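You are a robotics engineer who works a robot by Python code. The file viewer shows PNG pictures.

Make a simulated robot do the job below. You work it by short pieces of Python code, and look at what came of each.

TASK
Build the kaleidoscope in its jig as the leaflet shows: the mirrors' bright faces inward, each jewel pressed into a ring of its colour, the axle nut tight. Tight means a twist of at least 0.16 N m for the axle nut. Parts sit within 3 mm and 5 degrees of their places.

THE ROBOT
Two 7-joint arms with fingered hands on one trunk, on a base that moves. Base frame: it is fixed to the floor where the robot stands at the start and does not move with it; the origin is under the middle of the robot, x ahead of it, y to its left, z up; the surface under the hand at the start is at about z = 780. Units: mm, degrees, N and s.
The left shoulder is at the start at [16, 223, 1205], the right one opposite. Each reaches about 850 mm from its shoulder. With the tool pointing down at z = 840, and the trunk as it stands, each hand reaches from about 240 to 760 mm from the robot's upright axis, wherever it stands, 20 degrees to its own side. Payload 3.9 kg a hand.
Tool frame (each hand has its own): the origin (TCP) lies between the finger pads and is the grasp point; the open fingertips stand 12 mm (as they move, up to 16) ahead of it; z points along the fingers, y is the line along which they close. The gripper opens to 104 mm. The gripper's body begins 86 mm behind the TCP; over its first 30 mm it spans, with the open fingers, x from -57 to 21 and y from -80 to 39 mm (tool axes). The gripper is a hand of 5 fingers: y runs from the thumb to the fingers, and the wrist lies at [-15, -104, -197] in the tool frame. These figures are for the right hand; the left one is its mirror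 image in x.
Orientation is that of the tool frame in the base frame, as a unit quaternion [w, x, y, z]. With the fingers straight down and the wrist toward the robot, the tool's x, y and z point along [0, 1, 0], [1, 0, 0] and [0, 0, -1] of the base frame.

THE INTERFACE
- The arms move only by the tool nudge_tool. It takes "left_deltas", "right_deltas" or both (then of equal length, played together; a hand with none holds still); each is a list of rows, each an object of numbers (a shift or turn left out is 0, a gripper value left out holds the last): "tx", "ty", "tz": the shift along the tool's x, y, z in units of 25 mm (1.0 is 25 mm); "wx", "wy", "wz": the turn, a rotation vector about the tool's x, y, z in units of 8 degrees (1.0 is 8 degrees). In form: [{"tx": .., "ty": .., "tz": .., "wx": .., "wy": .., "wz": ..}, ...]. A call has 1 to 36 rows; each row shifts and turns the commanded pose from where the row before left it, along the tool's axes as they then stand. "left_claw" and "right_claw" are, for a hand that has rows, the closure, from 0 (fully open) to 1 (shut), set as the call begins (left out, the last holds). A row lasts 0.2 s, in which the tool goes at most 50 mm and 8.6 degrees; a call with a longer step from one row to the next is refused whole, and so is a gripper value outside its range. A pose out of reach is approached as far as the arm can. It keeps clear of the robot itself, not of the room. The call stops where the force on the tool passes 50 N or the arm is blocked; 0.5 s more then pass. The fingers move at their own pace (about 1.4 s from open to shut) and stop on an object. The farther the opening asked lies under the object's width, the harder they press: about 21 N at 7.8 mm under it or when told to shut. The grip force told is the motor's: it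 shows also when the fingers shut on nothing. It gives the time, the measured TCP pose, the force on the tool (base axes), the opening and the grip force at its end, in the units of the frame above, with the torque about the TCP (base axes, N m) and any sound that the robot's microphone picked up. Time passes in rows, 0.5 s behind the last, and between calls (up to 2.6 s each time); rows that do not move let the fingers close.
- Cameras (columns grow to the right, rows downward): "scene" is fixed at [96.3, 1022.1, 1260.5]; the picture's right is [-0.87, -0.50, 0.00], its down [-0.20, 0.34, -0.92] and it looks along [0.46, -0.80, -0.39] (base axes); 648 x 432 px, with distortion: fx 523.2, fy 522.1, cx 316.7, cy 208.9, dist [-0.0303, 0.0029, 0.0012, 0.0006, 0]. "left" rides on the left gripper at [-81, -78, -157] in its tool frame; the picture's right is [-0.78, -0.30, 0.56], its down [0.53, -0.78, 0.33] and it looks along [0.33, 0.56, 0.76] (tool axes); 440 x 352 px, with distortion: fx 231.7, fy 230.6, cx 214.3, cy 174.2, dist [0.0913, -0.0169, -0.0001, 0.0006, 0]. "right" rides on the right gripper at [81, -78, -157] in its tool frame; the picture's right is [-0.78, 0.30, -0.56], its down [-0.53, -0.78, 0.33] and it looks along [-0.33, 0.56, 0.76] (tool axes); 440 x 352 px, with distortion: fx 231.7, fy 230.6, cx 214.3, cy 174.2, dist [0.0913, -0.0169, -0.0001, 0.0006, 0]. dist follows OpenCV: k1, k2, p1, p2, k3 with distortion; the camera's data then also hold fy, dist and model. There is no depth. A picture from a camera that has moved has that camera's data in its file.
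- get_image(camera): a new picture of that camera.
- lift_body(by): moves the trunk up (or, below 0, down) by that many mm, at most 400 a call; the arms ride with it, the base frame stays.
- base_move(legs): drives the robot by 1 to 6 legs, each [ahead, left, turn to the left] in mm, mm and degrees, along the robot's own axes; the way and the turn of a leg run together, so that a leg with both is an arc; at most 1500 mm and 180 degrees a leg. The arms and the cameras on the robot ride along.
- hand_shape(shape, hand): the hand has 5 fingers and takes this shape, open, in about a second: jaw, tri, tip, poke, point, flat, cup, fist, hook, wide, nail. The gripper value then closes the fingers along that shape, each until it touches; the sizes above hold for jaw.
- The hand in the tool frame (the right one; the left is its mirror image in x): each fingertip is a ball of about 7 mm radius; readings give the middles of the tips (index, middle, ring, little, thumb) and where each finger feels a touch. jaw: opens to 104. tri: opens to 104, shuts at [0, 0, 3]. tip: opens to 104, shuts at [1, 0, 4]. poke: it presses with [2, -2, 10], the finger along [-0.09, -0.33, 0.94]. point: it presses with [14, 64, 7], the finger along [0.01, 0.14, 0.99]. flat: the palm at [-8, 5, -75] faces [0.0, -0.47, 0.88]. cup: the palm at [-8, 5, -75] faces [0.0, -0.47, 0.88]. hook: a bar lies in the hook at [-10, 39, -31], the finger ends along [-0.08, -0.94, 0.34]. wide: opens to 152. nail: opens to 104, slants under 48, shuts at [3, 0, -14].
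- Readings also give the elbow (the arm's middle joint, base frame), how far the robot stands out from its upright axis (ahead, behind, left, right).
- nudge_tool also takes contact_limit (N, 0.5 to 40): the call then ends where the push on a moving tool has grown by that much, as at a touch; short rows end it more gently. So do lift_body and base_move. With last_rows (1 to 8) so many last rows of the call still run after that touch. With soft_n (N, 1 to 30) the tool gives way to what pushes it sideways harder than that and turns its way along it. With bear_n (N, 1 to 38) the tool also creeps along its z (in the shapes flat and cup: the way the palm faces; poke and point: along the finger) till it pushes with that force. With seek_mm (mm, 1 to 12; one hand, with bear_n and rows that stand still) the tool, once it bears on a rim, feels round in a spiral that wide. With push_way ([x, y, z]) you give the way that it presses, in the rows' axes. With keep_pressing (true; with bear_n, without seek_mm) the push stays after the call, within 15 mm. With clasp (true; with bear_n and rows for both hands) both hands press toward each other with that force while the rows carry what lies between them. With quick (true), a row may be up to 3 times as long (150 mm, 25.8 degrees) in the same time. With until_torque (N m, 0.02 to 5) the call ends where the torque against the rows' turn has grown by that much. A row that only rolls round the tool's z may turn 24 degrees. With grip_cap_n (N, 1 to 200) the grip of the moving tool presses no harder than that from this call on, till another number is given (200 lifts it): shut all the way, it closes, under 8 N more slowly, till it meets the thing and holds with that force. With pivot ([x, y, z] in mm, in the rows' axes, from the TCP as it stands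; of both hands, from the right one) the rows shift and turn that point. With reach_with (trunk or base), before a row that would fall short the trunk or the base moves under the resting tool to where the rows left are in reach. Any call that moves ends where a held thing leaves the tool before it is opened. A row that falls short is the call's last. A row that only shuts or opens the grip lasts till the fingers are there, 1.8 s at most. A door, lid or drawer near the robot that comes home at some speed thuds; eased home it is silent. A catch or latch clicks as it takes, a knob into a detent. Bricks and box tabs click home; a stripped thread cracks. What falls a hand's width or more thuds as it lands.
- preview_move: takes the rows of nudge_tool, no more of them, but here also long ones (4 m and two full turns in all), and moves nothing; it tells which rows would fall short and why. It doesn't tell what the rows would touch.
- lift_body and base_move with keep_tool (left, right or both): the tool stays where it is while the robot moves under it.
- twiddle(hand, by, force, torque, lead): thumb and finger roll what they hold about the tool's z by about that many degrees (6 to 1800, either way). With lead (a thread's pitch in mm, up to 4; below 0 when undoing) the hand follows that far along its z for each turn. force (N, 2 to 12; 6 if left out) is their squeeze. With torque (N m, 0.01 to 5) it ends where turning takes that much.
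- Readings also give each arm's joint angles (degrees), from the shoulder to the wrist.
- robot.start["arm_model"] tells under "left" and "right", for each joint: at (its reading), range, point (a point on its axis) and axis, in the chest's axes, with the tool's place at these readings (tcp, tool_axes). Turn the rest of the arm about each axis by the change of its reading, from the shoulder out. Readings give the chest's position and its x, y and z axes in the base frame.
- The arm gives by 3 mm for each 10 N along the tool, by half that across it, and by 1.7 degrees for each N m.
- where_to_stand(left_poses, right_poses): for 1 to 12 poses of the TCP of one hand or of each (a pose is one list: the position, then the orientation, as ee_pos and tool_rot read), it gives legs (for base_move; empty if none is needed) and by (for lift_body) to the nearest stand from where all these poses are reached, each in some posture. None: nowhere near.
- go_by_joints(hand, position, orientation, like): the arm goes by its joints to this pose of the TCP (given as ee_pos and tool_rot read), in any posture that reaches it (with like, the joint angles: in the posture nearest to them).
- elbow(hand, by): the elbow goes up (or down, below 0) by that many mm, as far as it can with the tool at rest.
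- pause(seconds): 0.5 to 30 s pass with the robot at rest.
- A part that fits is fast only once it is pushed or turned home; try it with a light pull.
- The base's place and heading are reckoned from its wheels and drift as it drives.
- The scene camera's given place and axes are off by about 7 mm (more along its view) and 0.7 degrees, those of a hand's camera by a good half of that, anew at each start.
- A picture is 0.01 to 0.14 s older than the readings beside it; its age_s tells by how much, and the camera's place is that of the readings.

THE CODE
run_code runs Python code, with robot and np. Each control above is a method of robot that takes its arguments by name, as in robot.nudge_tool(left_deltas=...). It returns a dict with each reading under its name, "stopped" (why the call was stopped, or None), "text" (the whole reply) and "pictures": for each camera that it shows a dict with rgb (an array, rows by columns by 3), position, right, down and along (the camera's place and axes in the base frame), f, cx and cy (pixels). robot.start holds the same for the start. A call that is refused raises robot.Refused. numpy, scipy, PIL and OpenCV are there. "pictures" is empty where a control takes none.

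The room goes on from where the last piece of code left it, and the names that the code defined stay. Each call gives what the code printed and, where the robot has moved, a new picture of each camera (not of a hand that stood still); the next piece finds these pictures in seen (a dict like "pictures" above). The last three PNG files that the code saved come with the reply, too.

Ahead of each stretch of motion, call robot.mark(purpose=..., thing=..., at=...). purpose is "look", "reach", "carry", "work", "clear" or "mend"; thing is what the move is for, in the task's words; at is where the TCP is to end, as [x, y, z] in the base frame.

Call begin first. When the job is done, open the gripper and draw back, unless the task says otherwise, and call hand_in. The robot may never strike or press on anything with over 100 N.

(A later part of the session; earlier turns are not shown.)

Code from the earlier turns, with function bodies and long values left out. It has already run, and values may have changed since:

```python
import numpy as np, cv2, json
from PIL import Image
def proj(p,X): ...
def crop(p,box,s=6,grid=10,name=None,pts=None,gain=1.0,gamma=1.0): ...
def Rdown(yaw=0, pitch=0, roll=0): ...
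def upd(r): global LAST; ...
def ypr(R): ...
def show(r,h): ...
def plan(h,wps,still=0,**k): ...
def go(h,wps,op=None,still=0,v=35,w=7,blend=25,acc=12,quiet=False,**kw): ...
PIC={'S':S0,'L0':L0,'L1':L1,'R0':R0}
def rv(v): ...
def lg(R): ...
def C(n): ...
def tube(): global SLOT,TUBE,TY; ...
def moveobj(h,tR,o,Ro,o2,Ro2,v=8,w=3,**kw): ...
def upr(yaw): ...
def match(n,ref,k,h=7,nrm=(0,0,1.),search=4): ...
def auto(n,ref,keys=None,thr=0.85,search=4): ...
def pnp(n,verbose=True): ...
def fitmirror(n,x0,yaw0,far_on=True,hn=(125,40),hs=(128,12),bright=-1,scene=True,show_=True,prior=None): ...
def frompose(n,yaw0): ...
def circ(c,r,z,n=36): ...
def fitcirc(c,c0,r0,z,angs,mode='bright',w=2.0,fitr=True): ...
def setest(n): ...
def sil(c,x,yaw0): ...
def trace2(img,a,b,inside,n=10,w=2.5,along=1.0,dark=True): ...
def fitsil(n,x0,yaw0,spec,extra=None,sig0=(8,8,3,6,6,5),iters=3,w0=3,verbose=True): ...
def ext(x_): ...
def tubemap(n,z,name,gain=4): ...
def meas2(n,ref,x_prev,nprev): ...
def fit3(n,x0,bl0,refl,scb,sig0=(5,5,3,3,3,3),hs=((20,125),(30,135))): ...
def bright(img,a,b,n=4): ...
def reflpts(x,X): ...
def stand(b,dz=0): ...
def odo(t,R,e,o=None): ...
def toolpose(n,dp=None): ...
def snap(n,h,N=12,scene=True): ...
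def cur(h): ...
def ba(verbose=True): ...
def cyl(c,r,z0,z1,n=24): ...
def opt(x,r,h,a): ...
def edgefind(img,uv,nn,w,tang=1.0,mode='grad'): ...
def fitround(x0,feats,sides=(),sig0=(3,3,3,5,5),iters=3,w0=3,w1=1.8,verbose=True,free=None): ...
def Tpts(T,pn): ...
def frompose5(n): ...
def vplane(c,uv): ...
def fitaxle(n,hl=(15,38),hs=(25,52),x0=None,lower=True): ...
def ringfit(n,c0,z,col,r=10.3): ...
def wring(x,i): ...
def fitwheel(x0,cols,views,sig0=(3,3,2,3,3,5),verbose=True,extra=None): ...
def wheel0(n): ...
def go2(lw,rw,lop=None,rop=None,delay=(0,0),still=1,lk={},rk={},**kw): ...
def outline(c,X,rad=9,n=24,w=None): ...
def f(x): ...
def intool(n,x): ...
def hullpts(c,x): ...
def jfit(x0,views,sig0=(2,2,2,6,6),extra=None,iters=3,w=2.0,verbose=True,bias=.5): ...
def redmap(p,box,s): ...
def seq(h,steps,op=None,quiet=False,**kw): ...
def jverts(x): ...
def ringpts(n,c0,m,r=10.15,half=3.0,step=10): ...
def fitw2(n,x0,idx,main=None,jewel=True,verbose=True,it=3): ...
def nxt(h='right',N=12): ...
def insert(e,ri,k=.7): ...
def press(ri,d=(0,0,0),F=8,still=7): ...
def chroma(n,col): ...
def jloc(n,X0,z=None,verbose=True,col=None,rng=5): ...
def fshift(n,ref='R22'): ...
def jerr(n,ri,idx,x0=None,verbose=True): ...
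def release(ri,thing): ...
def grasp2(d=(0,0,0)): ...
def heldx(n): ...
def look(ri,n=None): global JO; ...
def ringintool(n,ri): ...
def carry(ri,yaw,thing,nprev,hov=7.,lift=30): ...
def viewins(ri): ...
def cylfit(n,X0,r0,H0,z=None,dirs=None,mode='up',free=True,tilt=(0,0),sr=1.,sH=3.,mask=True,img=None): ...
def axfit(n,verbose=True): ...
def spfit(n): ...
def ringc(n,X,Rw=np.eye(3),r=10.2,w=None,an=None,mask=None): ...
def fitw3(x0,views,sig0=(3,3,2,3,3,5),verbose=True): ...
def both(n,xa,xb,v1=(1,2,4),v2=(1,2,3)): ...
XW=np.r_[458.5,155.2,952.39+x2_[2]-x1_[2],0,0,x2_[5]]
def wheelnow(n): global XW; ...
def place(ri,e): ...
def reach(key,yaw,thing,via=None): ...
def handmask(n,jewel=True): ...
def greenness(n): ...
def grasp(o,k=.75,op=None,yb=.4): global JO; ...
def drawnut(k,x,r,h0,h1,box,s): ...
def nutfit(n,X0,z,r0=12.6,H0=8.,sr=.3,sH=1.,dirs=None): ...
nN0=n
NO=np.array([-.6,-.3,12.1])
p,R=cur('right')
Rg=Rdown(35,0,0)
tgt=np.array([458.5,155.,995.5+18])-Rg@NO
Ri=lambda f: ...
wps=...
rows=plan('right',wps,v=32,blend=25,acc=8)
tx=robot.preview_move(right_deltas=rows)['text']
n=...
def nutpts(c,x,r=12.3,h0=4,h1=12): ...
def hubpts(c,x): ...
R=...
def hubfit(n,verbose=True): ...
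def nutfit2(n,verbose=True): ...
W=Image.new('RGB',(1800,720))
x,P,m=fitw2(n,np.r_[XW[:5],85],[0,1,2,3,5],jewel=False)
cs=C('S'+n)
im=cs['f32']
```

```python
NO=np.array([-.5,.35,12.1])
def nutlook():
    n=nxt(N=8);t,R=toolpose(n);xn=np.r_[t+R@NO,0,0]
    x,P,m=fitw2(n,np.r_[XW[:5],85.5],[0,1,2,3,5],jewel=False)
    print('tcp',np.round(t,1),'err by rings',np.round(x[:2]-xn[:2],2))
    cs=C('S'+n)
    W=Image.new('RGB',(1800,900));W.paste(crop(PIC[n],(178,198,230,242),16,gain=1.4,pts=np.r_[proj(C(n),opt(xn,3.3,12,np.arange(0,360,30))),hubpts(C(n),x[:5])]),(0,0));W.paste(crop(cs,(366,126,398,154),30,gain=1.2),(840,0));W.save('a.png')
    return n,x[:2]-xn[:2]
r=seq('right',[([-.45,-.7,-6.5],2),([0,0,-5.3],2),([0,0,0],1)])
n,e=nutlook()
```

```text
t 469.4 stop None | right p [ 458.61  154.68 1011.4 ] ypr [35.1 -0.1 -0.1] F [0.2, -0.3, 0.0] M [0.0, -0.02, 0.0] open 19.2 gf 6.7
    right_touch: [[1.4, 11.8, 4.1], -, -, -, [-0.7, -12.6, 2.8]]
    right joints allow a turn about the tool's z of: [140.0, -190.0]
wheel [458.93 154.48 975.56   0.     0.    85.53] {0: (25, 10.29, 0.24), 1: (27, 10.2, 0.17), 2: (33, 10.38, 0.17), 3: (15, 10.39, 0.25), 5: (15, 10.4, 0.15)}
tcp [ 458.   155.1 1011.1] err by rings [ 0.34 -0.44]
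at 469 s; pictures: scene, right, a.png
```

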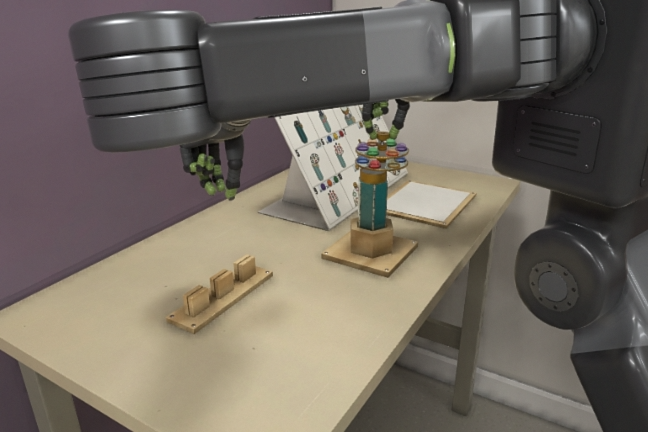

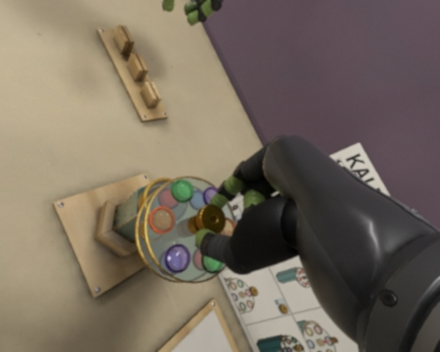

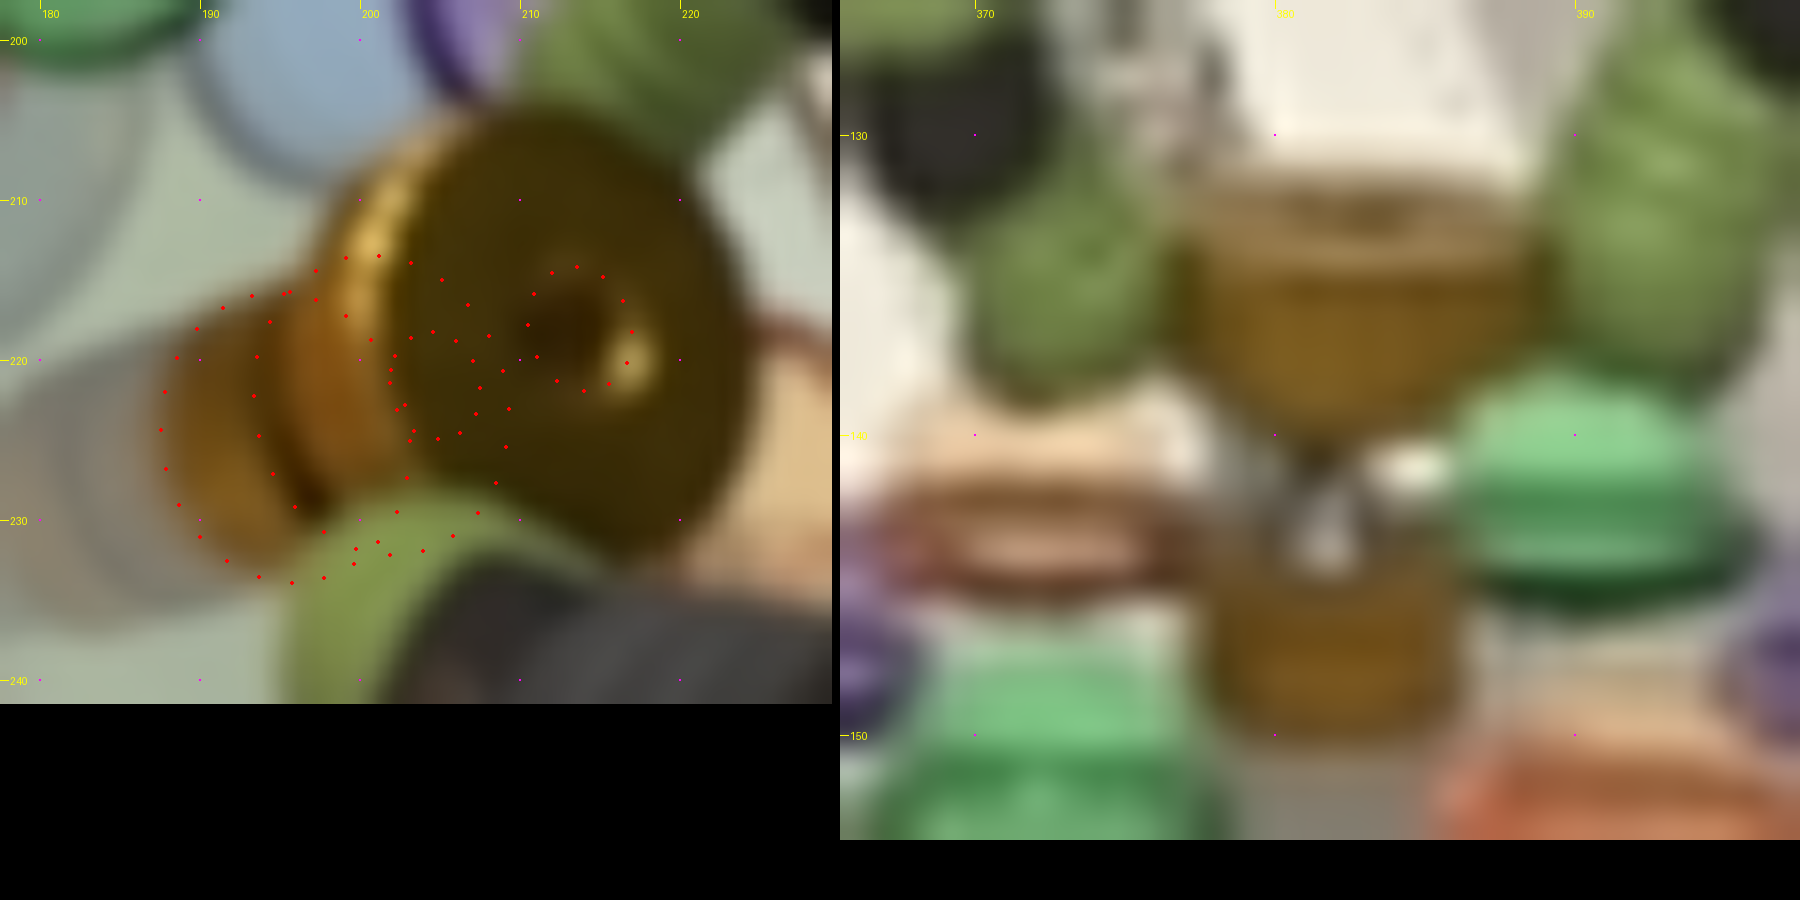

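```python
r=seq('right',[([.2,-.25,-1.3],1),([0,0,-7.5],6)],contact_limit=1.8)
n,e=nutlook()
```

```text
t 471.1 stop stopped in row 6 (right hand): the force on the tool changed by as much as was asked; the commanded pose now lies on the row's line, as far along as the tool got | right p [ 459.41  154.99 1007.  ] ypr [35.1 -0.1 -0.1] F [-0.5, -1.0, 0.9] M [0.03, -0.01, 0.02] open 19.2 gf 7.3
    right_touch: [[0.2, 12.2, 4.6], -, -, -, [-0.8, -11.9, 2.3]]
    right joints allow a turn about the tool's z of: [140.0, -190.0]
    stopped in row 6 (right hand): the force on the tool changed by as much as was asked; the commanded pose now lies on the row's line, as far along as the tool got
wheel [458.9  154.94 975.56   0.     0.    85.51] {0: (27, 10.39, 0.29), 1: (29, 10.19, 0.19), 2: (35, 10.33, 0.2), 3: (14, 10.28, 0.28), 5: (15, 10.37, 0.26)}
tcp [ 458.5  155.1 1006.8] err by rings [-0.18  0.05]
at 471 s; pictures: scene, right, a.png
```

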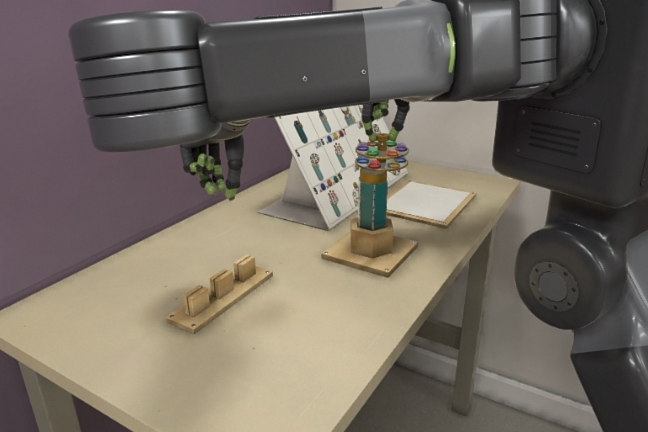

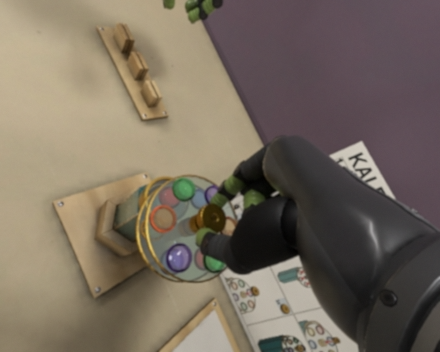

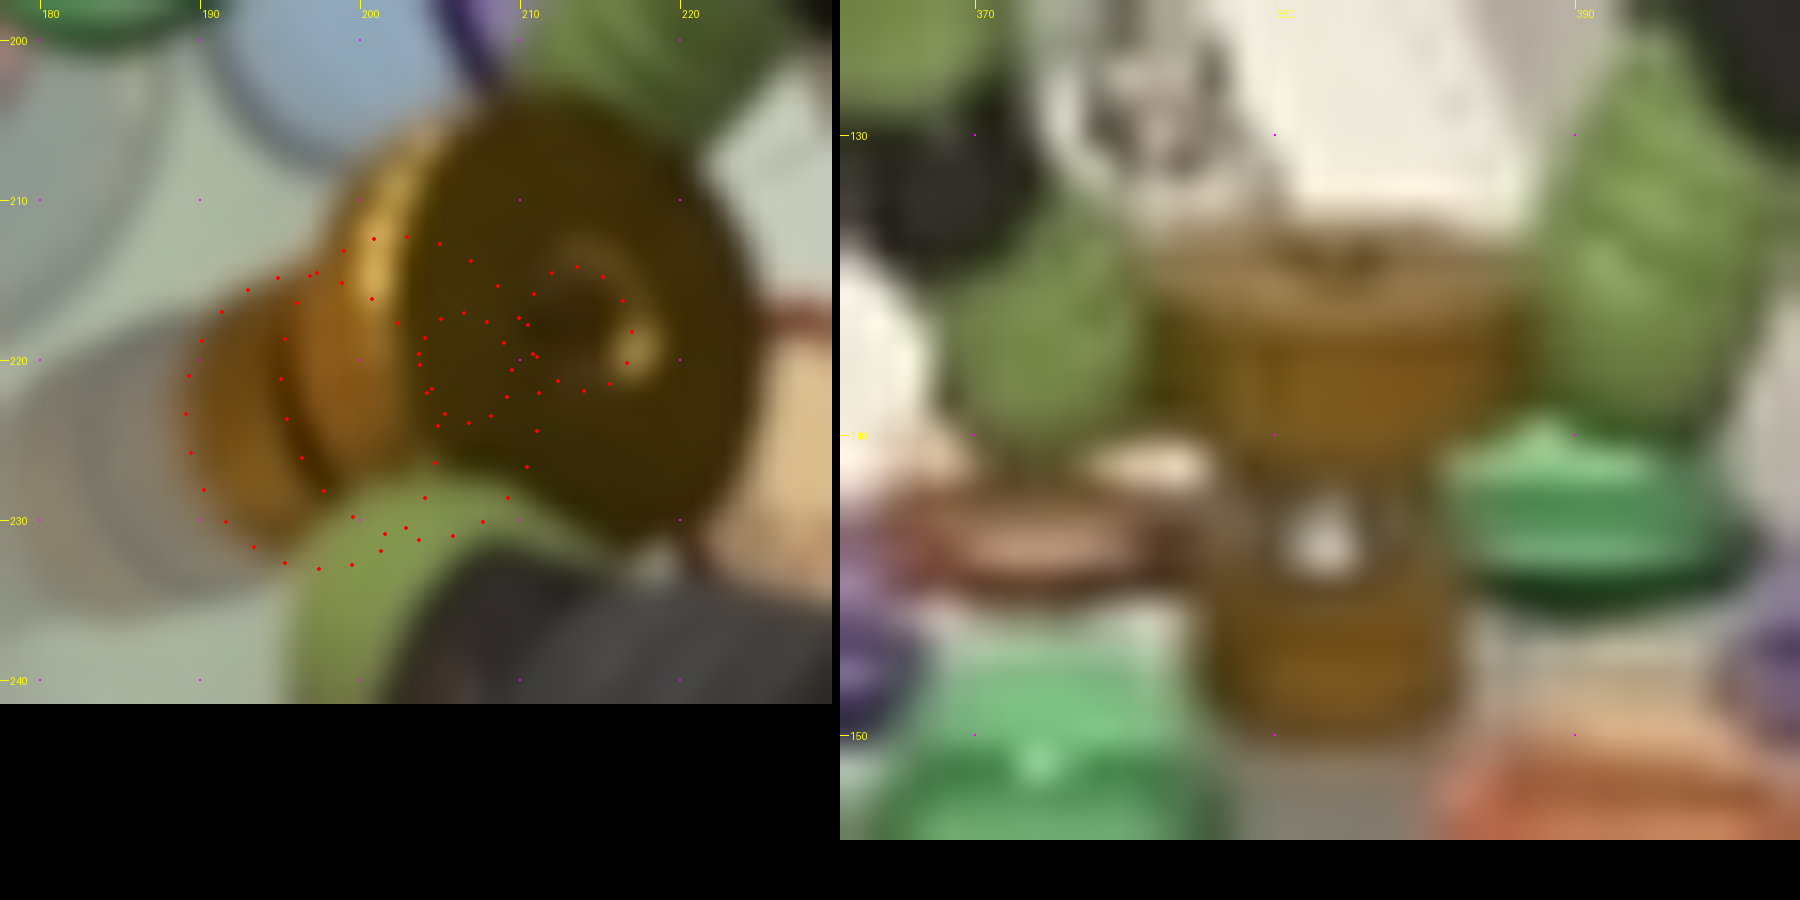

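```python
nT0=n
p,R=cur('right');robot.mark(purpose='work',thing='axle nut',at=[458.7,155.,1003.])
rows=[{}]+[{'wz':1.4}]*6+[{}]
print(robot.preview_move(right_deltas=rows)['text'])
r=upd(robot.nudge_tool(right_deltas=rows,bear_n=3,pivot=[-.4,.8,0]));show(r,'right');print(r['text'][-600:])
n,e=nutlook()
```

```text
every row is in reach
right fingertips at the last pose, as now bent (base frame): [[473.0, 140.0, 1003.0], [452.0, 143.0, 1066.0], [442.0, 131.0, 1073.0], [434.0, 122.0, 1077.0], [444.0, 160.0, 1004.0]]
t 473.1 stop None | right p [ 458.51  154.68 1006.  ] ypr [-32.1  -0.1  -0.1] F [-0.7, -1.2, 1.9] M [-0.01, 0.0, 0.02] open 21.1 gf 6.7
    right_touch: [[2.0, 11.9, 4.3], -, -, -, [-0.3, -12.0, 1.7]]
    right joints allow a turn about the tool's z of: [70.0, -260.0]
ertips: [[1.4, 16.2, 3.4], [-8.5, -1.7, -58.3], [-24.8, -3.6, -66.6], [-37.0, -5.4, -70.4], [0.5, -17.6, 1.7]]
right_touch: [[2.0, 11.9, 4.3], -, -, -, [-0.3, -12.0, 1.7]]
right_joint angles: [98.3, 10.6, -97.8, 117.6, 59.7, -97.0, 115.0]
right_elbow: [296.5, -100.1, 1251.6]
right joints allow a turn about the tool's z of: [70.0, -260.0]
trunk travel left (down, up): [-325.0, 66.0]
robot x, y, heading: [99.5, 278.5, -24.5]
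stands out: [464.0, 352.0, 613.0, 327.0]
chest position: [79.2, 292.4, 1212.0]
chest axes: [[0.9095, -0.4152, -0.0178], [0.4153, 0.9097, -0.0014], [0.0168, -0.0061, 0.9998]]
wheel [457.98 154.26 975.56   0.     0.    85.39] {0: (22, 10.27, 0.37), 1: (32, 10.28, 0.21), 2: (11, 10.35, 0.23), 3: (10, 10.27, 0.2), 5: (34, 10.26, 0.21)}
tcp [ 458.4  155.5 1005.8] err by rings [-0.43 -0.59]
at 473 s; pictures: scene, right, a.png
```

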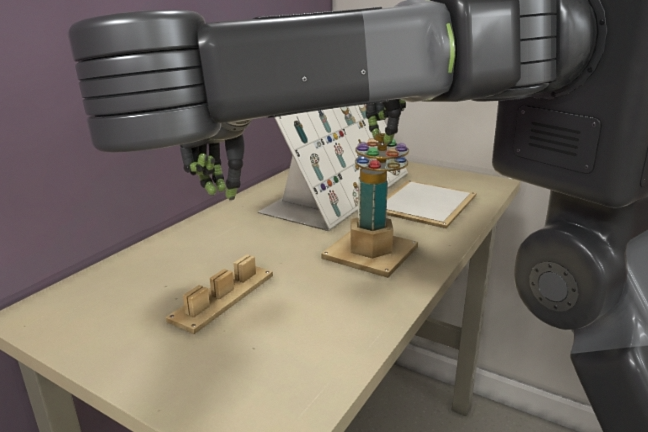

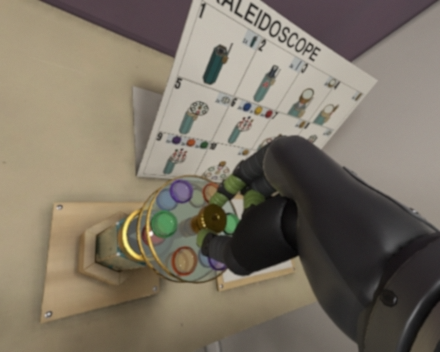

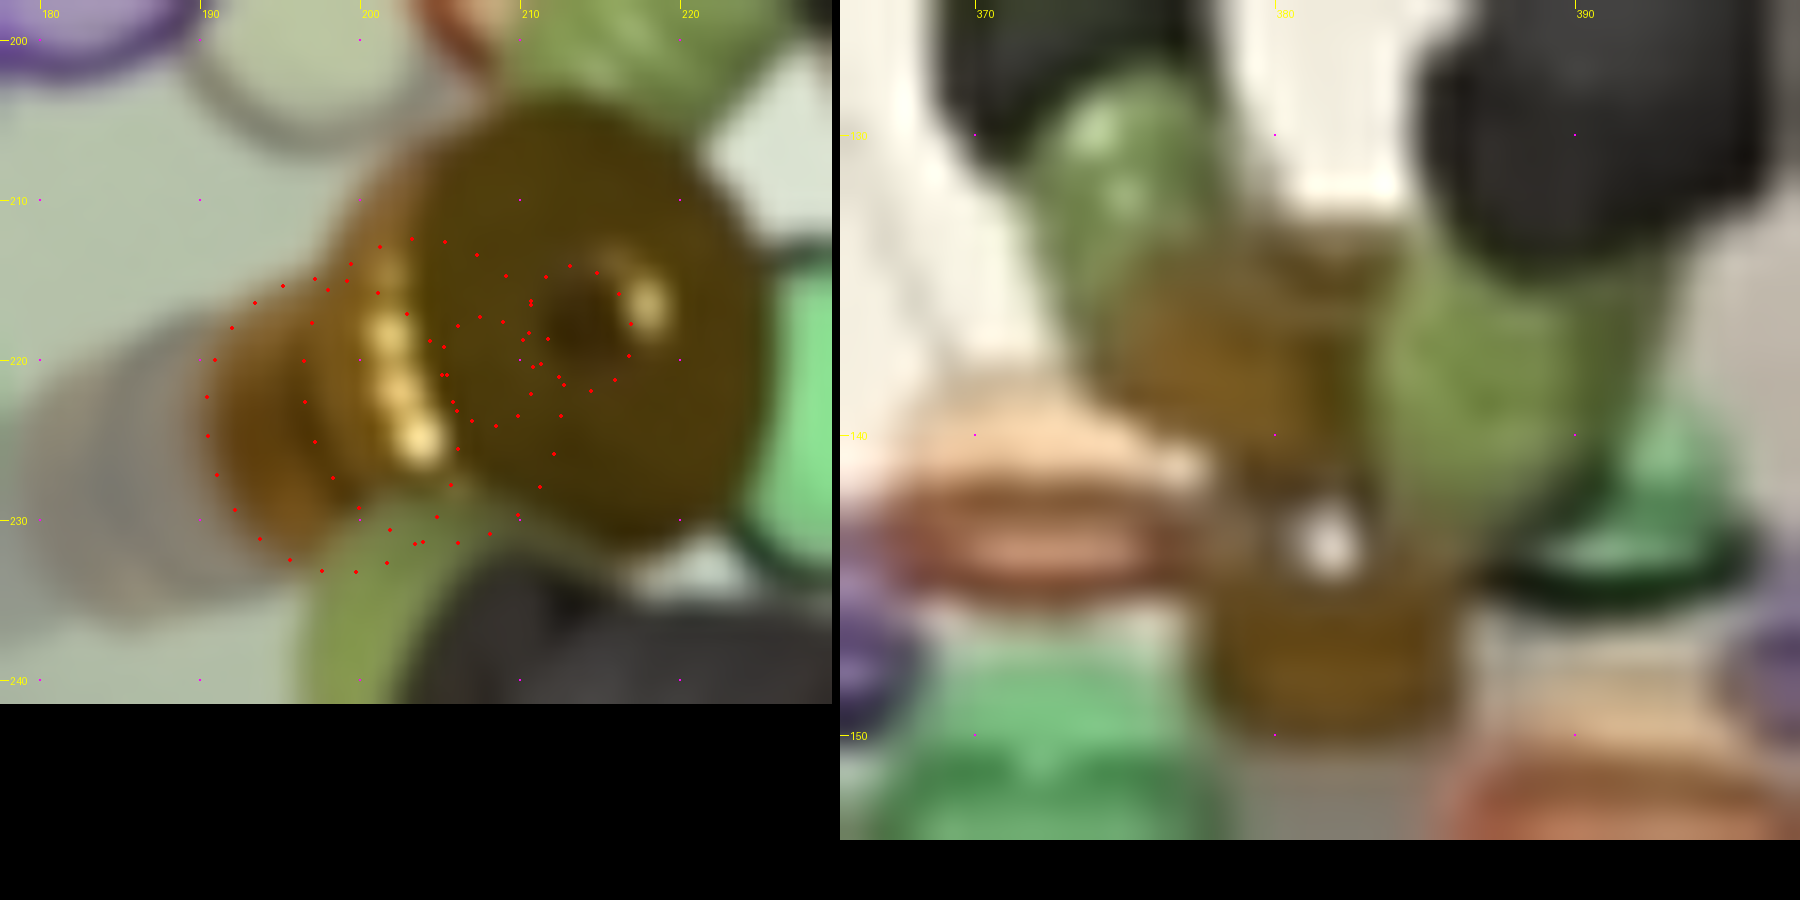

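```python
r=seq('right',[([0,0,2.8],2),([0,0,0],3)]);print(r.get('right_mean force'))
n,e=nutlook()
```

```text
t 474.2 stop None | right p [ 457.8   156.27 1006.9 ] ypr [-32.1  -0.2  -0.3] F [-0.4, -1.2, 0.1] M [0.01, 0.02, -0.01] open 21.0 gf 7.2
    right_touch: [[0.9, 10.6, 3.2], -, -, -, [-0.3, -11.1, 2.5]]
    right joints allow a turn about the tool's z of: [70.0, -260.0]
[-0.51, -1.35, 0.92]
wheel [457.69 154.86 975.56   0.     0.    85.33] {0: (23, 10.31, 0.35), 1: (32, 10.26, 0.17), 2: (11, 10.38, 0.21), 3: (10, 10.3, 0.17), 5: (34, 10.28, 0.19)}
tcp [ 458.   156.2 1006.7] err by rings [-0.38 -0.66]
at 474 s; pictures: scene, a.png
```

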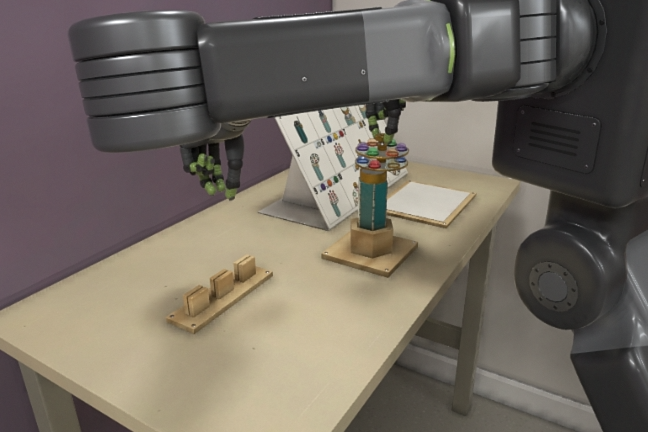

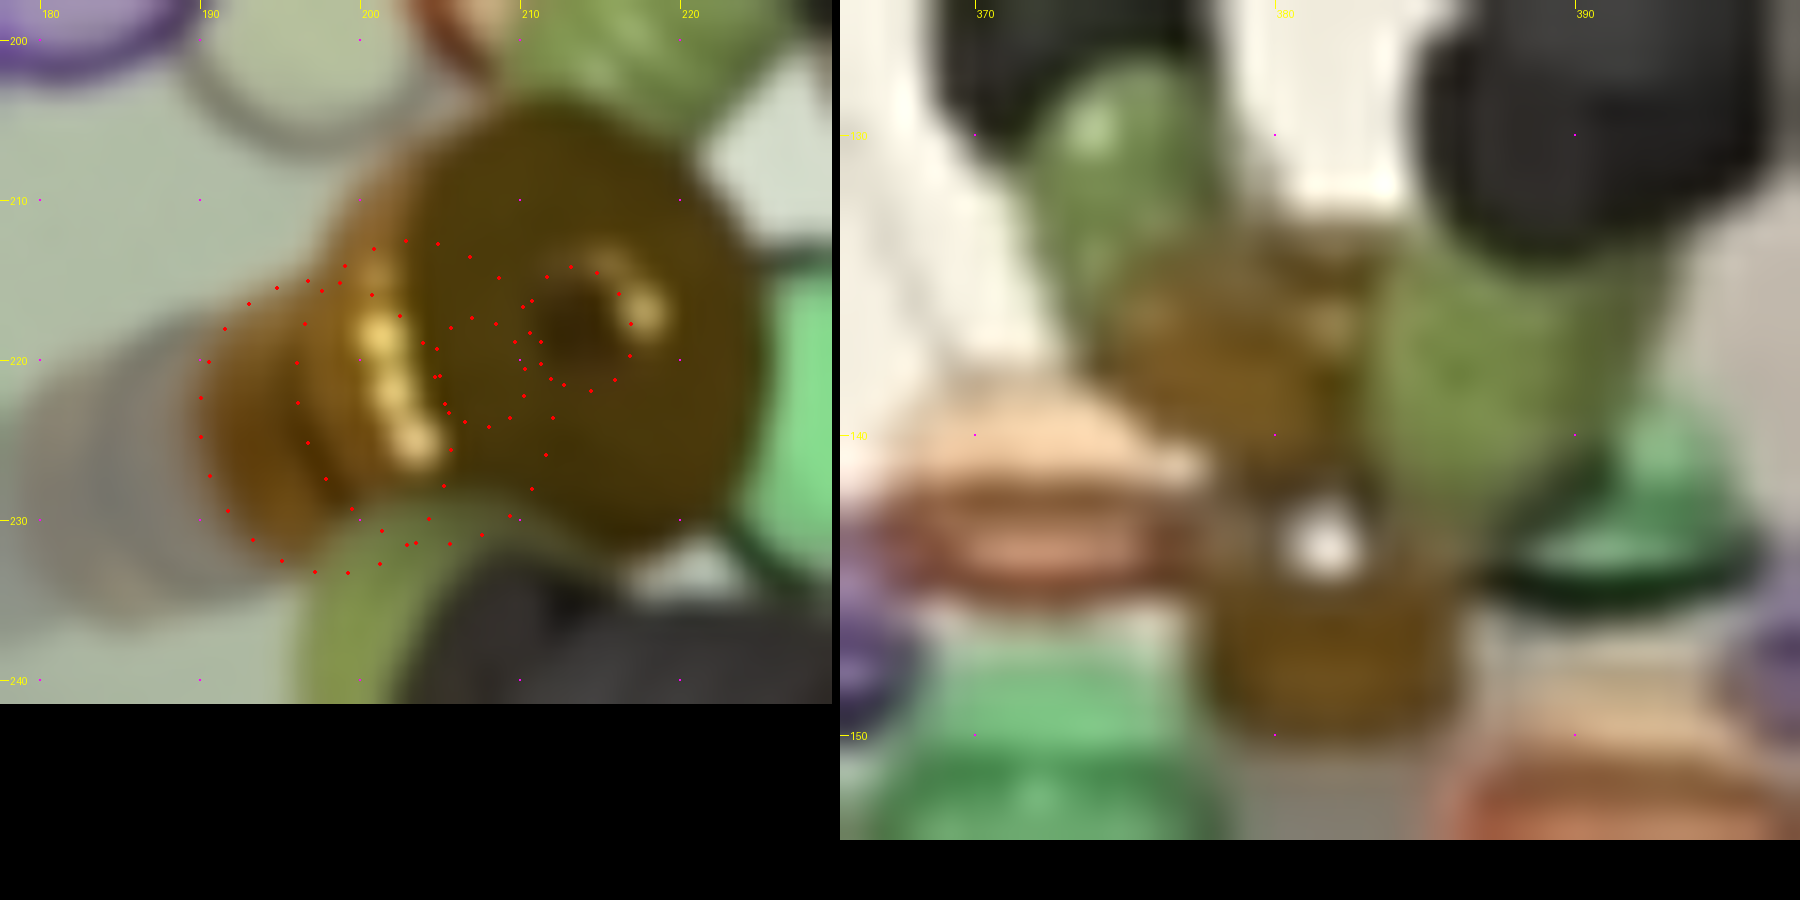

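```python
r=seq('right',[([-.3,-.6,2.2],1),([0,0,0],3)]);print(r.get('right_mean force'))
n,e=nutlook()
```

```text
t 475.1 stop None | right p [ 459.4   155.89 1007.6 ] ypr [-32.1  -0.1  -0.2] F [-0.9, -1.5, -4.0] M [0.01, -0.01, 0.06] open 20.9 gf 7.4
    right_touch: [[1.5, 11.9, 4.8], -, -, -, [-0.3, -13.6, 2.1]]
    right joints allow a turn about the tool's z of: [70.0, -260.0]
[-0.5, -0.55, -3.7]
wheel [458.27 154.43 975.56   0.     0.    84.82] {0: (21, 10.23, 0.29), 1: (33, 10.29, 0.19), 2: (12, 10.41, 0.2), 3: (10, 10.31, 0.21), 5: (34, 10.25, 0.22)}
tcp [ 458.7  155.3 1007.7] err by rings [-0.43 -0.18]
at 475 s; pictures: scene, a.png
```

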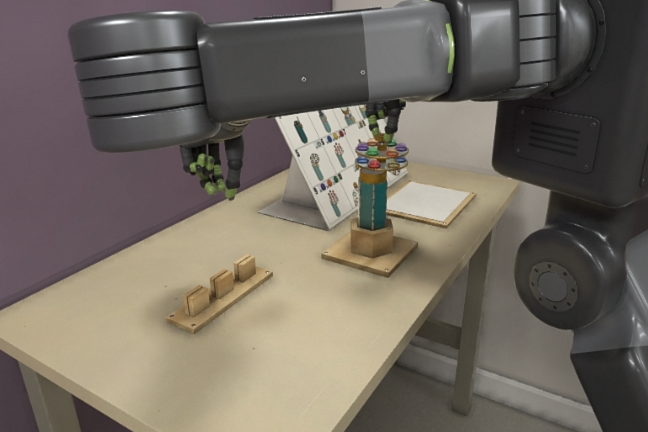

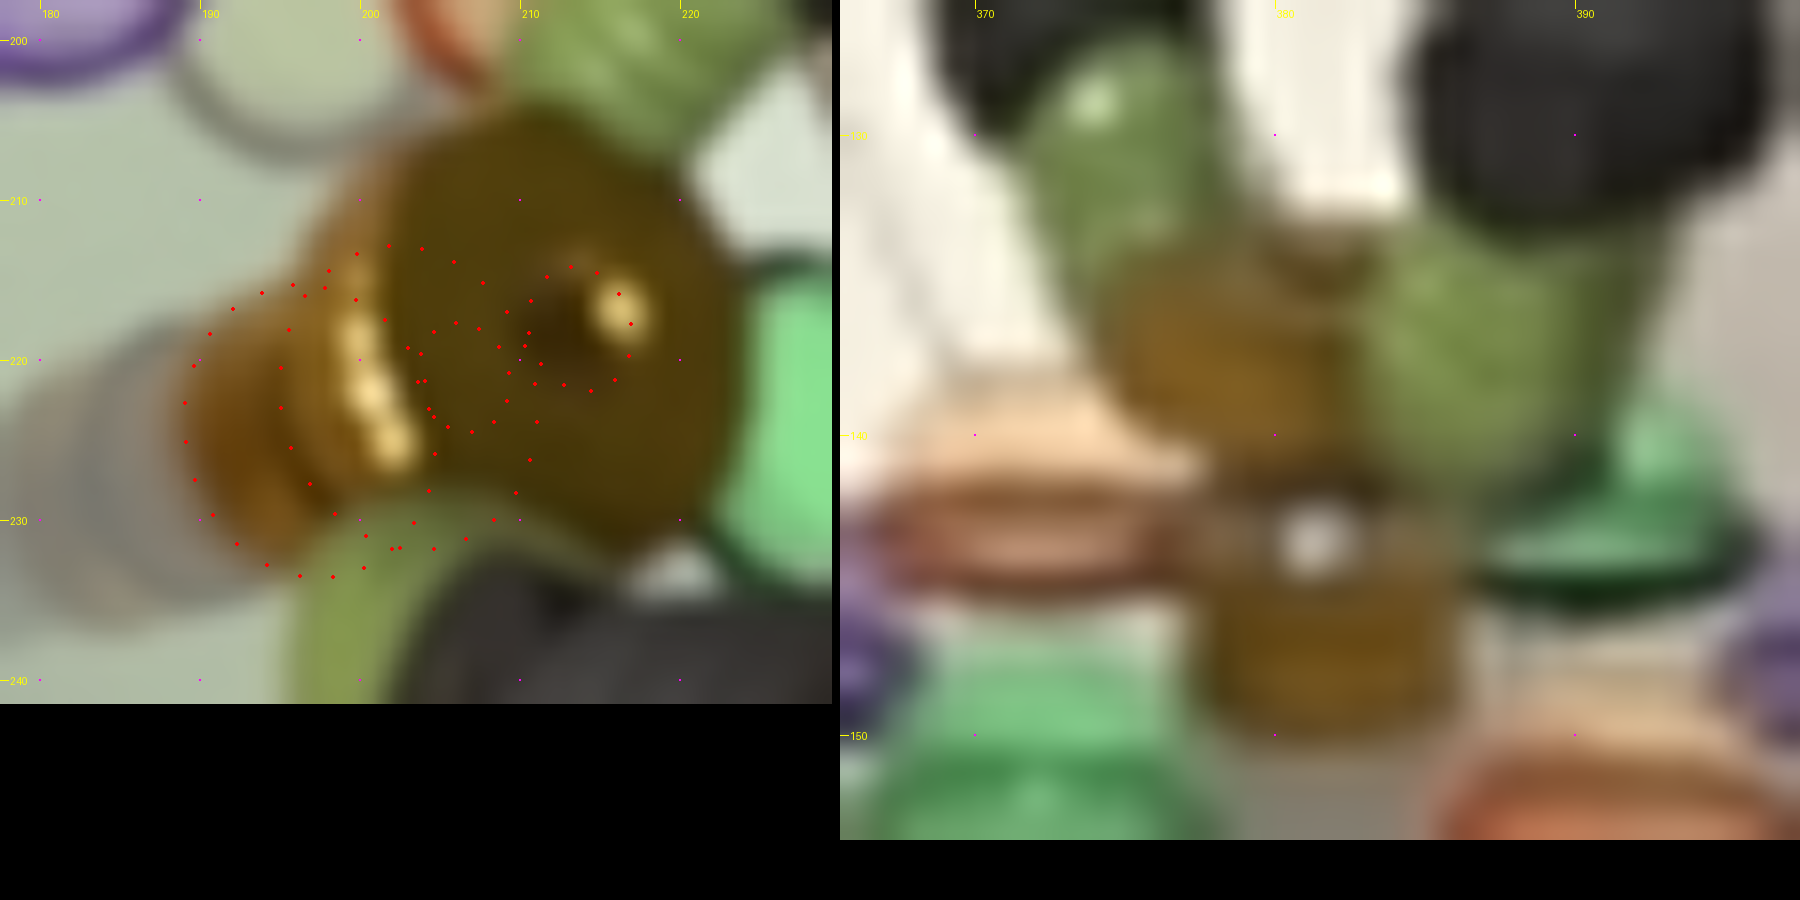

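```python
robot.mark(purpose='work',thing='axle nut',at=[458.5,155.,1001.5])
r=seq('right',[([0,0,-3.6],1)],grip_cap_n=25)
r=upd(robot.twiddle(hand='right',by=720,force=8,torque=0.2,lead=1.1));show(r,'right');print(r['text'])
n,e=nutlook()
```

```text
t 475.8 stop None | right p [ 459.5   156.49 1006.1 ] ypr [-32.1  -0.2  -0.1] F [-1.3, -1.4, 0.3] M [-0.02, -0.03, 0.01] open 18.6 gf 20.6
    right_touch: [[1.3, 12.4, 3.6], -, -, -, [0.4, -12.3, 2.6]]
    right joints allow a turn about the tool's z of: [70.0, -260.0]
t 511.9 stop None | right p [ 459.51  155.09 1003.6 ] ypr [-32.1  -0.1  -0.2] F [-0.1, 0.3, -0.4] M [0.01, 0.01, 0.04] open 25.9 gf 0.1
    fingers rolled: 725.0
    strokes: 18
t: 511.9
left_ee_pos: [614.0, 422.3, 966.3]
left_tool_rot: [0.0, 0.795, 0.607, 0.002]
left_wrist_force: [0.8, 0.3, 0.5]
left_moment: [0.01, 0.01, 0.0]
left_opening: 20.9
left_gripper_force: 0.1
left_shape: tri
left_fingertips: [[-9.1, 17.4, 4.4], [9.2, 17.1, 3.8], [24.6, -6.4, -54.9], [35.8, -7.7, -62.0], [0.9, -19.3, 3.0]]
left_joint angles: [81.4, 81.3, -89.6, 128.0, 49.5, -65.4, 65.6]
left_elbow: [401.4, 738.6, 1199.2]
right_ee_pos: [459.8, 148.8, 1003.6]
right_tool_rot: [0.002, 0.877, 0.48, -0.001]
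right_wrist_force: [-0.1, 0.3, -0.4]
right_moment: [0.01, 0.01, 0.04]
right_opening: 25.9
right_gripper_force: 0.1
right_shape: tip
right_fingertips: [[8.2, 18.8, 3.6], [-9.1, -2.9, -50.9], [-24.2, -6.5, -57.9], [-37.1, -7.3, -64.0], [-6.0, -19.7, 3.3]]
right_joint angles: [98.1, 10.7, -98.0, 117.5, 59.4, -96.8, 114.8]
right_elbow: [298.5, -99.4, 1247.2]
trunk travel left (down, up): [-325.0, 66.0]
robot x, y, heading: [99.5, 278.6, -24.5]
stands out: [464.0, 352.0, 614.0, 327.0]
chest position: [79.5, 292.9, 1211.9]
chest axes: [[0.9096, -0.4151, -0.0179], [0.4152, 0.9097, -0.0019], [0.017, -0.0057, 0.9998]]
fingers rolled: 725.0
strokes: 18
wheel [458.07 154.47 975.56   0.     0.    83.7 ] {0: (23, 10.29, 0.31), 1: (33, 10.29, 0.18), 2: (10, 10.43, 0.23), 3: (13, 10.32, 0.19), 5: (35, 10.27, 0.19)}
tcp [ 459.   155.  1004.1] err by rings [-1.01  0.12]
at 512 s; pictures: scene, right, a.png
```

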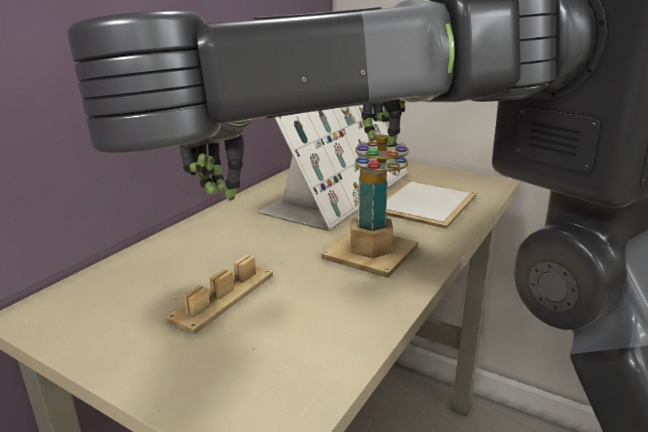

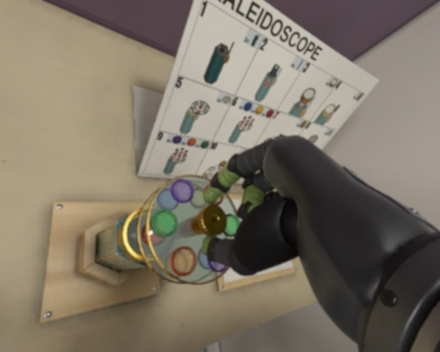

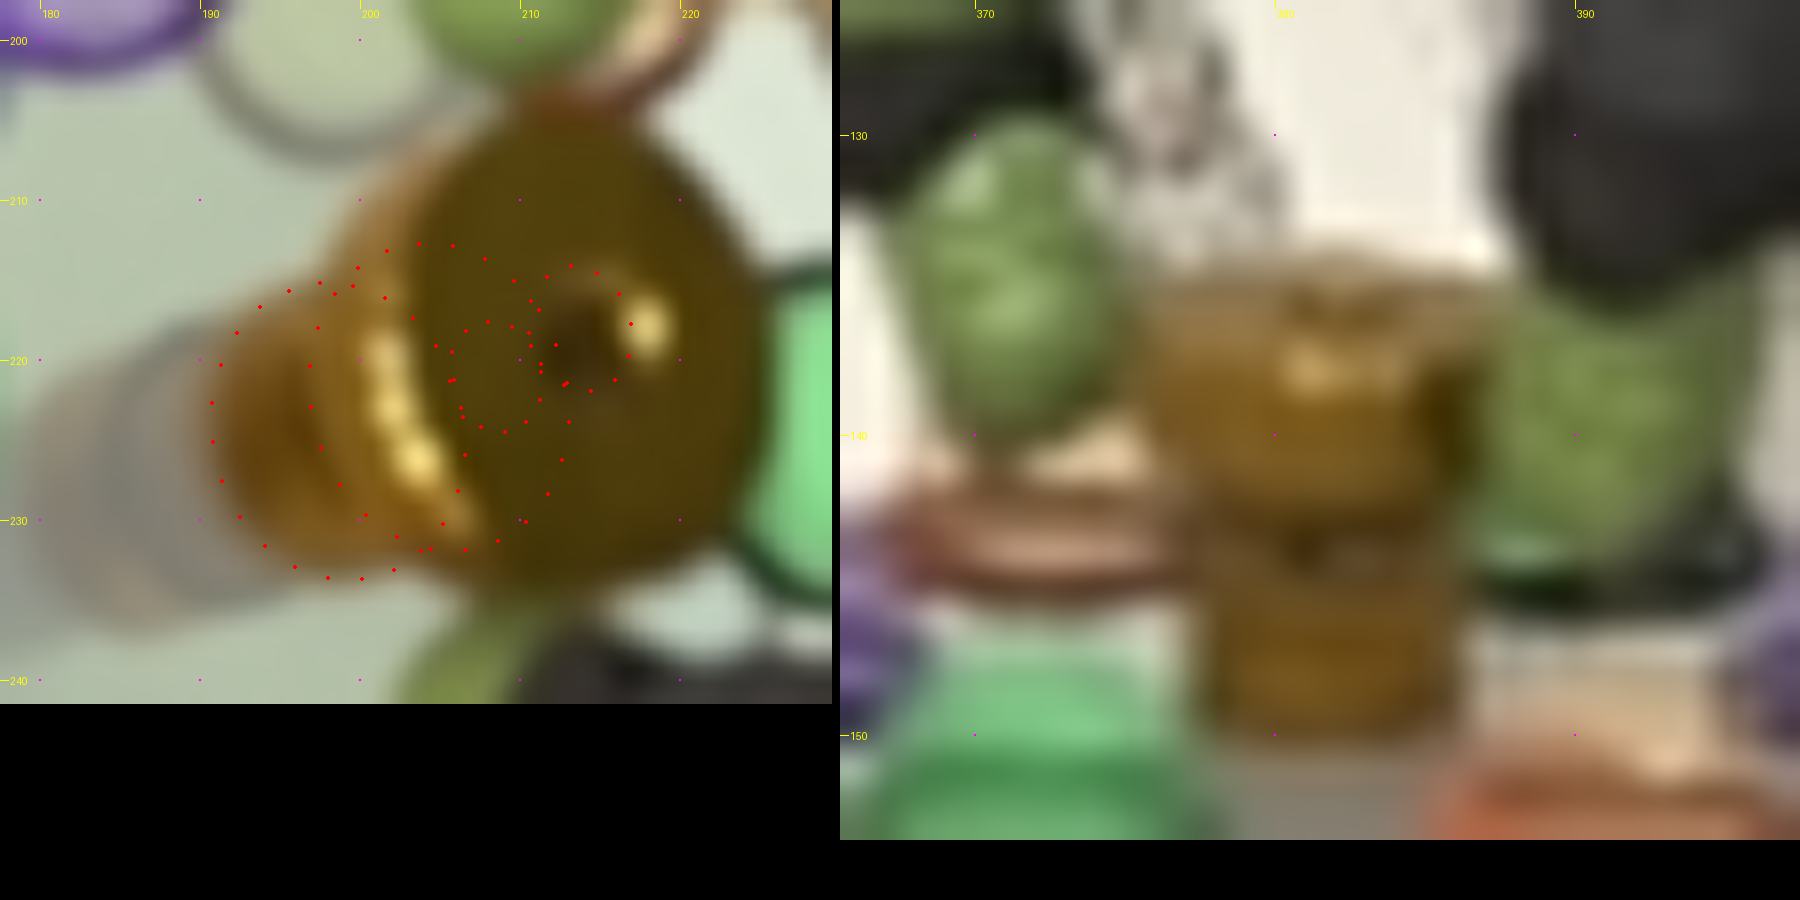

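```python
nT1=n
r=upd(robot.twiddle(hand='right',by=1080,force=8,torque=0.2,lead=1.25));show(r,'right');print(r['text'][-500:])
n,e=nutlook()
```

```text
t 556.3 stop it has come off its thread and is still held | right p [464.54 151.43 991.4 ] ypr [97.9 -0.4  0.2] F [0.1, 1.4, 0.6] M [0.07, 0.04, -0.01] open 12.0 gf 9.2
    right_touch: [[3.7, 14.0, 1.9], -, -, -, [1.0, -9.8, -1.6]]
    heard: pop
    fingers rolled: 541.0
    strokes: 13
    stopped: it has come off its thread and is still held
0, 1.9], -, -, -, [1.0, -9.8, -1.6]]
right_joint angles: [88.2, 22.3, -89.1, 90.8, 119.1, -68.8, -59.6]
right_elbow: [260.7, -156.4, 1190.6]
trunk travel left (down, up): [-321.0, 70.0]
robot x, y, heading: [99.5, 278.5, -24.5]
stands out: [517.0, 354.0, 614.0, 390.0]
chest position: [80.2, 292.0, 1207.3]
chest axes: [[0.9095, -0.4151, -0.0203], [0.4152, 0.9097, -0.0017], [0.0192, -0.0069, 0.9998]]
heard: pop
fingers rolled: 541.0
strokes: 13
stopped: it has come off its thread and is still held
wheel [460.41 158.71 975.56   0.     0.    86.84] {0: (1, 9.63, 0.0), 1: (13, 10.05, 0.64), 2: (5, 10.27, 0.49), 3: (1, 11.67, 0.0), 5: (2, 10.41, 0.08)}
tcp [463.4 150.7 991.9] err by rings [-3.38  7.55]
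at 556 s; pictures: scene, right, a.png
```

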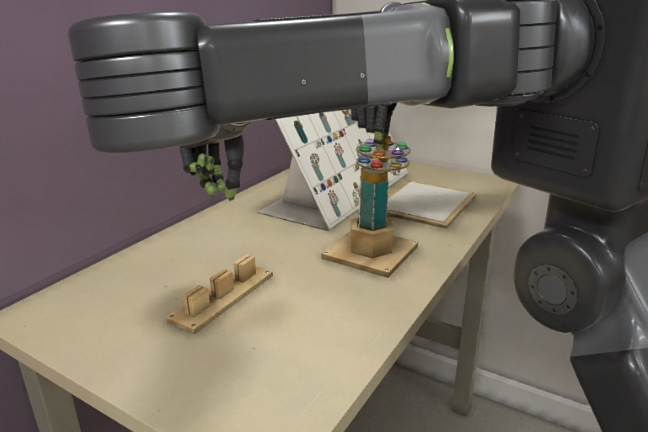

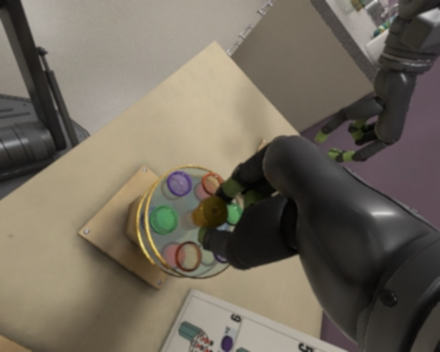

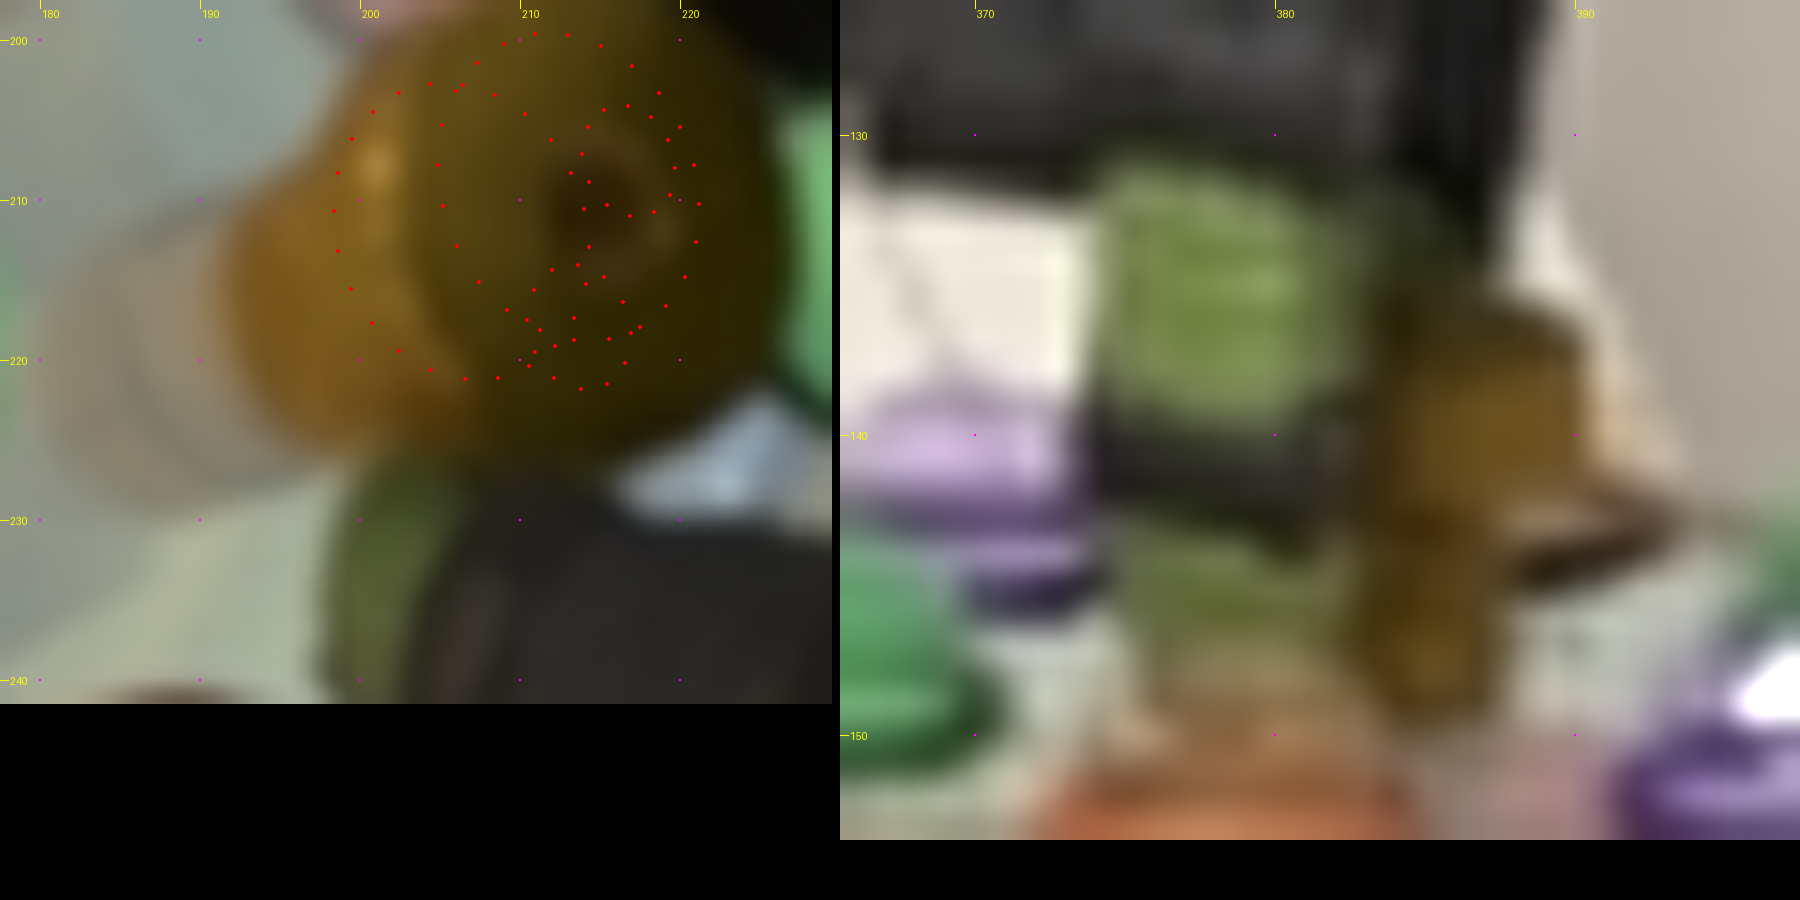

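```python
nB=n;print(r['text'])
s=nxt(N=12);nB2=s
W=Image.new('RGB',(1800,1400))
W.paste(crop(PIC['S'+nT1],(335,115,425,255),10),(0,0));W.paste(crop(PIC['S'+s],(335,115,425,255),10),(900,0));W.save('a.png')
crop(PIC[s],(110,140,290,300),8,gain=1.3,name='b.png')
```

```text
t: 556.3
left_ee_pos: [614.3, 422.2, 966.1]
left_tool_rot: [0.0, 0.795, 0.607, 0.002]
left_wrist_force: [-0.2, 0.2, -0.6]
left_moment: [-0.02, 0.0, -0.01]
left_opening: 20.9
left_gripper_force: 0.1
left_shape: tri
left_fingertips: [[-9.1, 17.4, 4.4], [9.2, 17.1, 3.8], [24.6, -6.4, -54.9], [35.8, -7.7, -62.0], [0.9, -19.3, 3.0]]
left_joint angles: [86.0, 81.5, -93.5, 128.2, 50.4, -65.4, 65.6]
left_elbow: [402.4, 740.0, 1197.8]
right_ee_pos: [464.8, 145.1, 991.4]
right_tool_rot: [-0.002, -0.065, 0.998, 0.003]
right_wrist_force: [0.1, 1.4, 0.6]
right_moment: [0.07, 0.04, -0.01]
right_opening: 12.0
right_gripper_force: 9.2
right_shape: tip
right_fingertips: [[0.5, 13.1, 3.7], [-9.4, -1.4, -58.9], [-25.4, -4.6, -65.1], [-37.3, -5.4, -70.7], [-0.3, -13.9, 1.7]]
right_touch: [[3.7, 14.0, 1.9], -, -, -, [1.0, -9.8, -1.6]]
right_joint angles: [88.2, 22.3, -89.1, 90.8, 119.1, -68.8, -59.6]
right_elbow: [260.7, -156.4, 1190.6]
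trunk travel left (down, up): [-321.0, 70.0]
robot x, y, heading: [99.5, 278.5, -24.5]
stands out: [517.0, 354.0, 614.0, 390.0]
chest position: [80.2, 292.0, 1207.3]
chest axes: [[0.9095, -0.4151, -0.0203], [0.4152, 0.9097, -0.0017], [0.0192, -0.0069, 0.9998]]
heard: pop
fingers rolled: 541.0
strokes: 13
stopped: it has come off its thread and is still held
at 556 s; pictures: a.png, b.png
```

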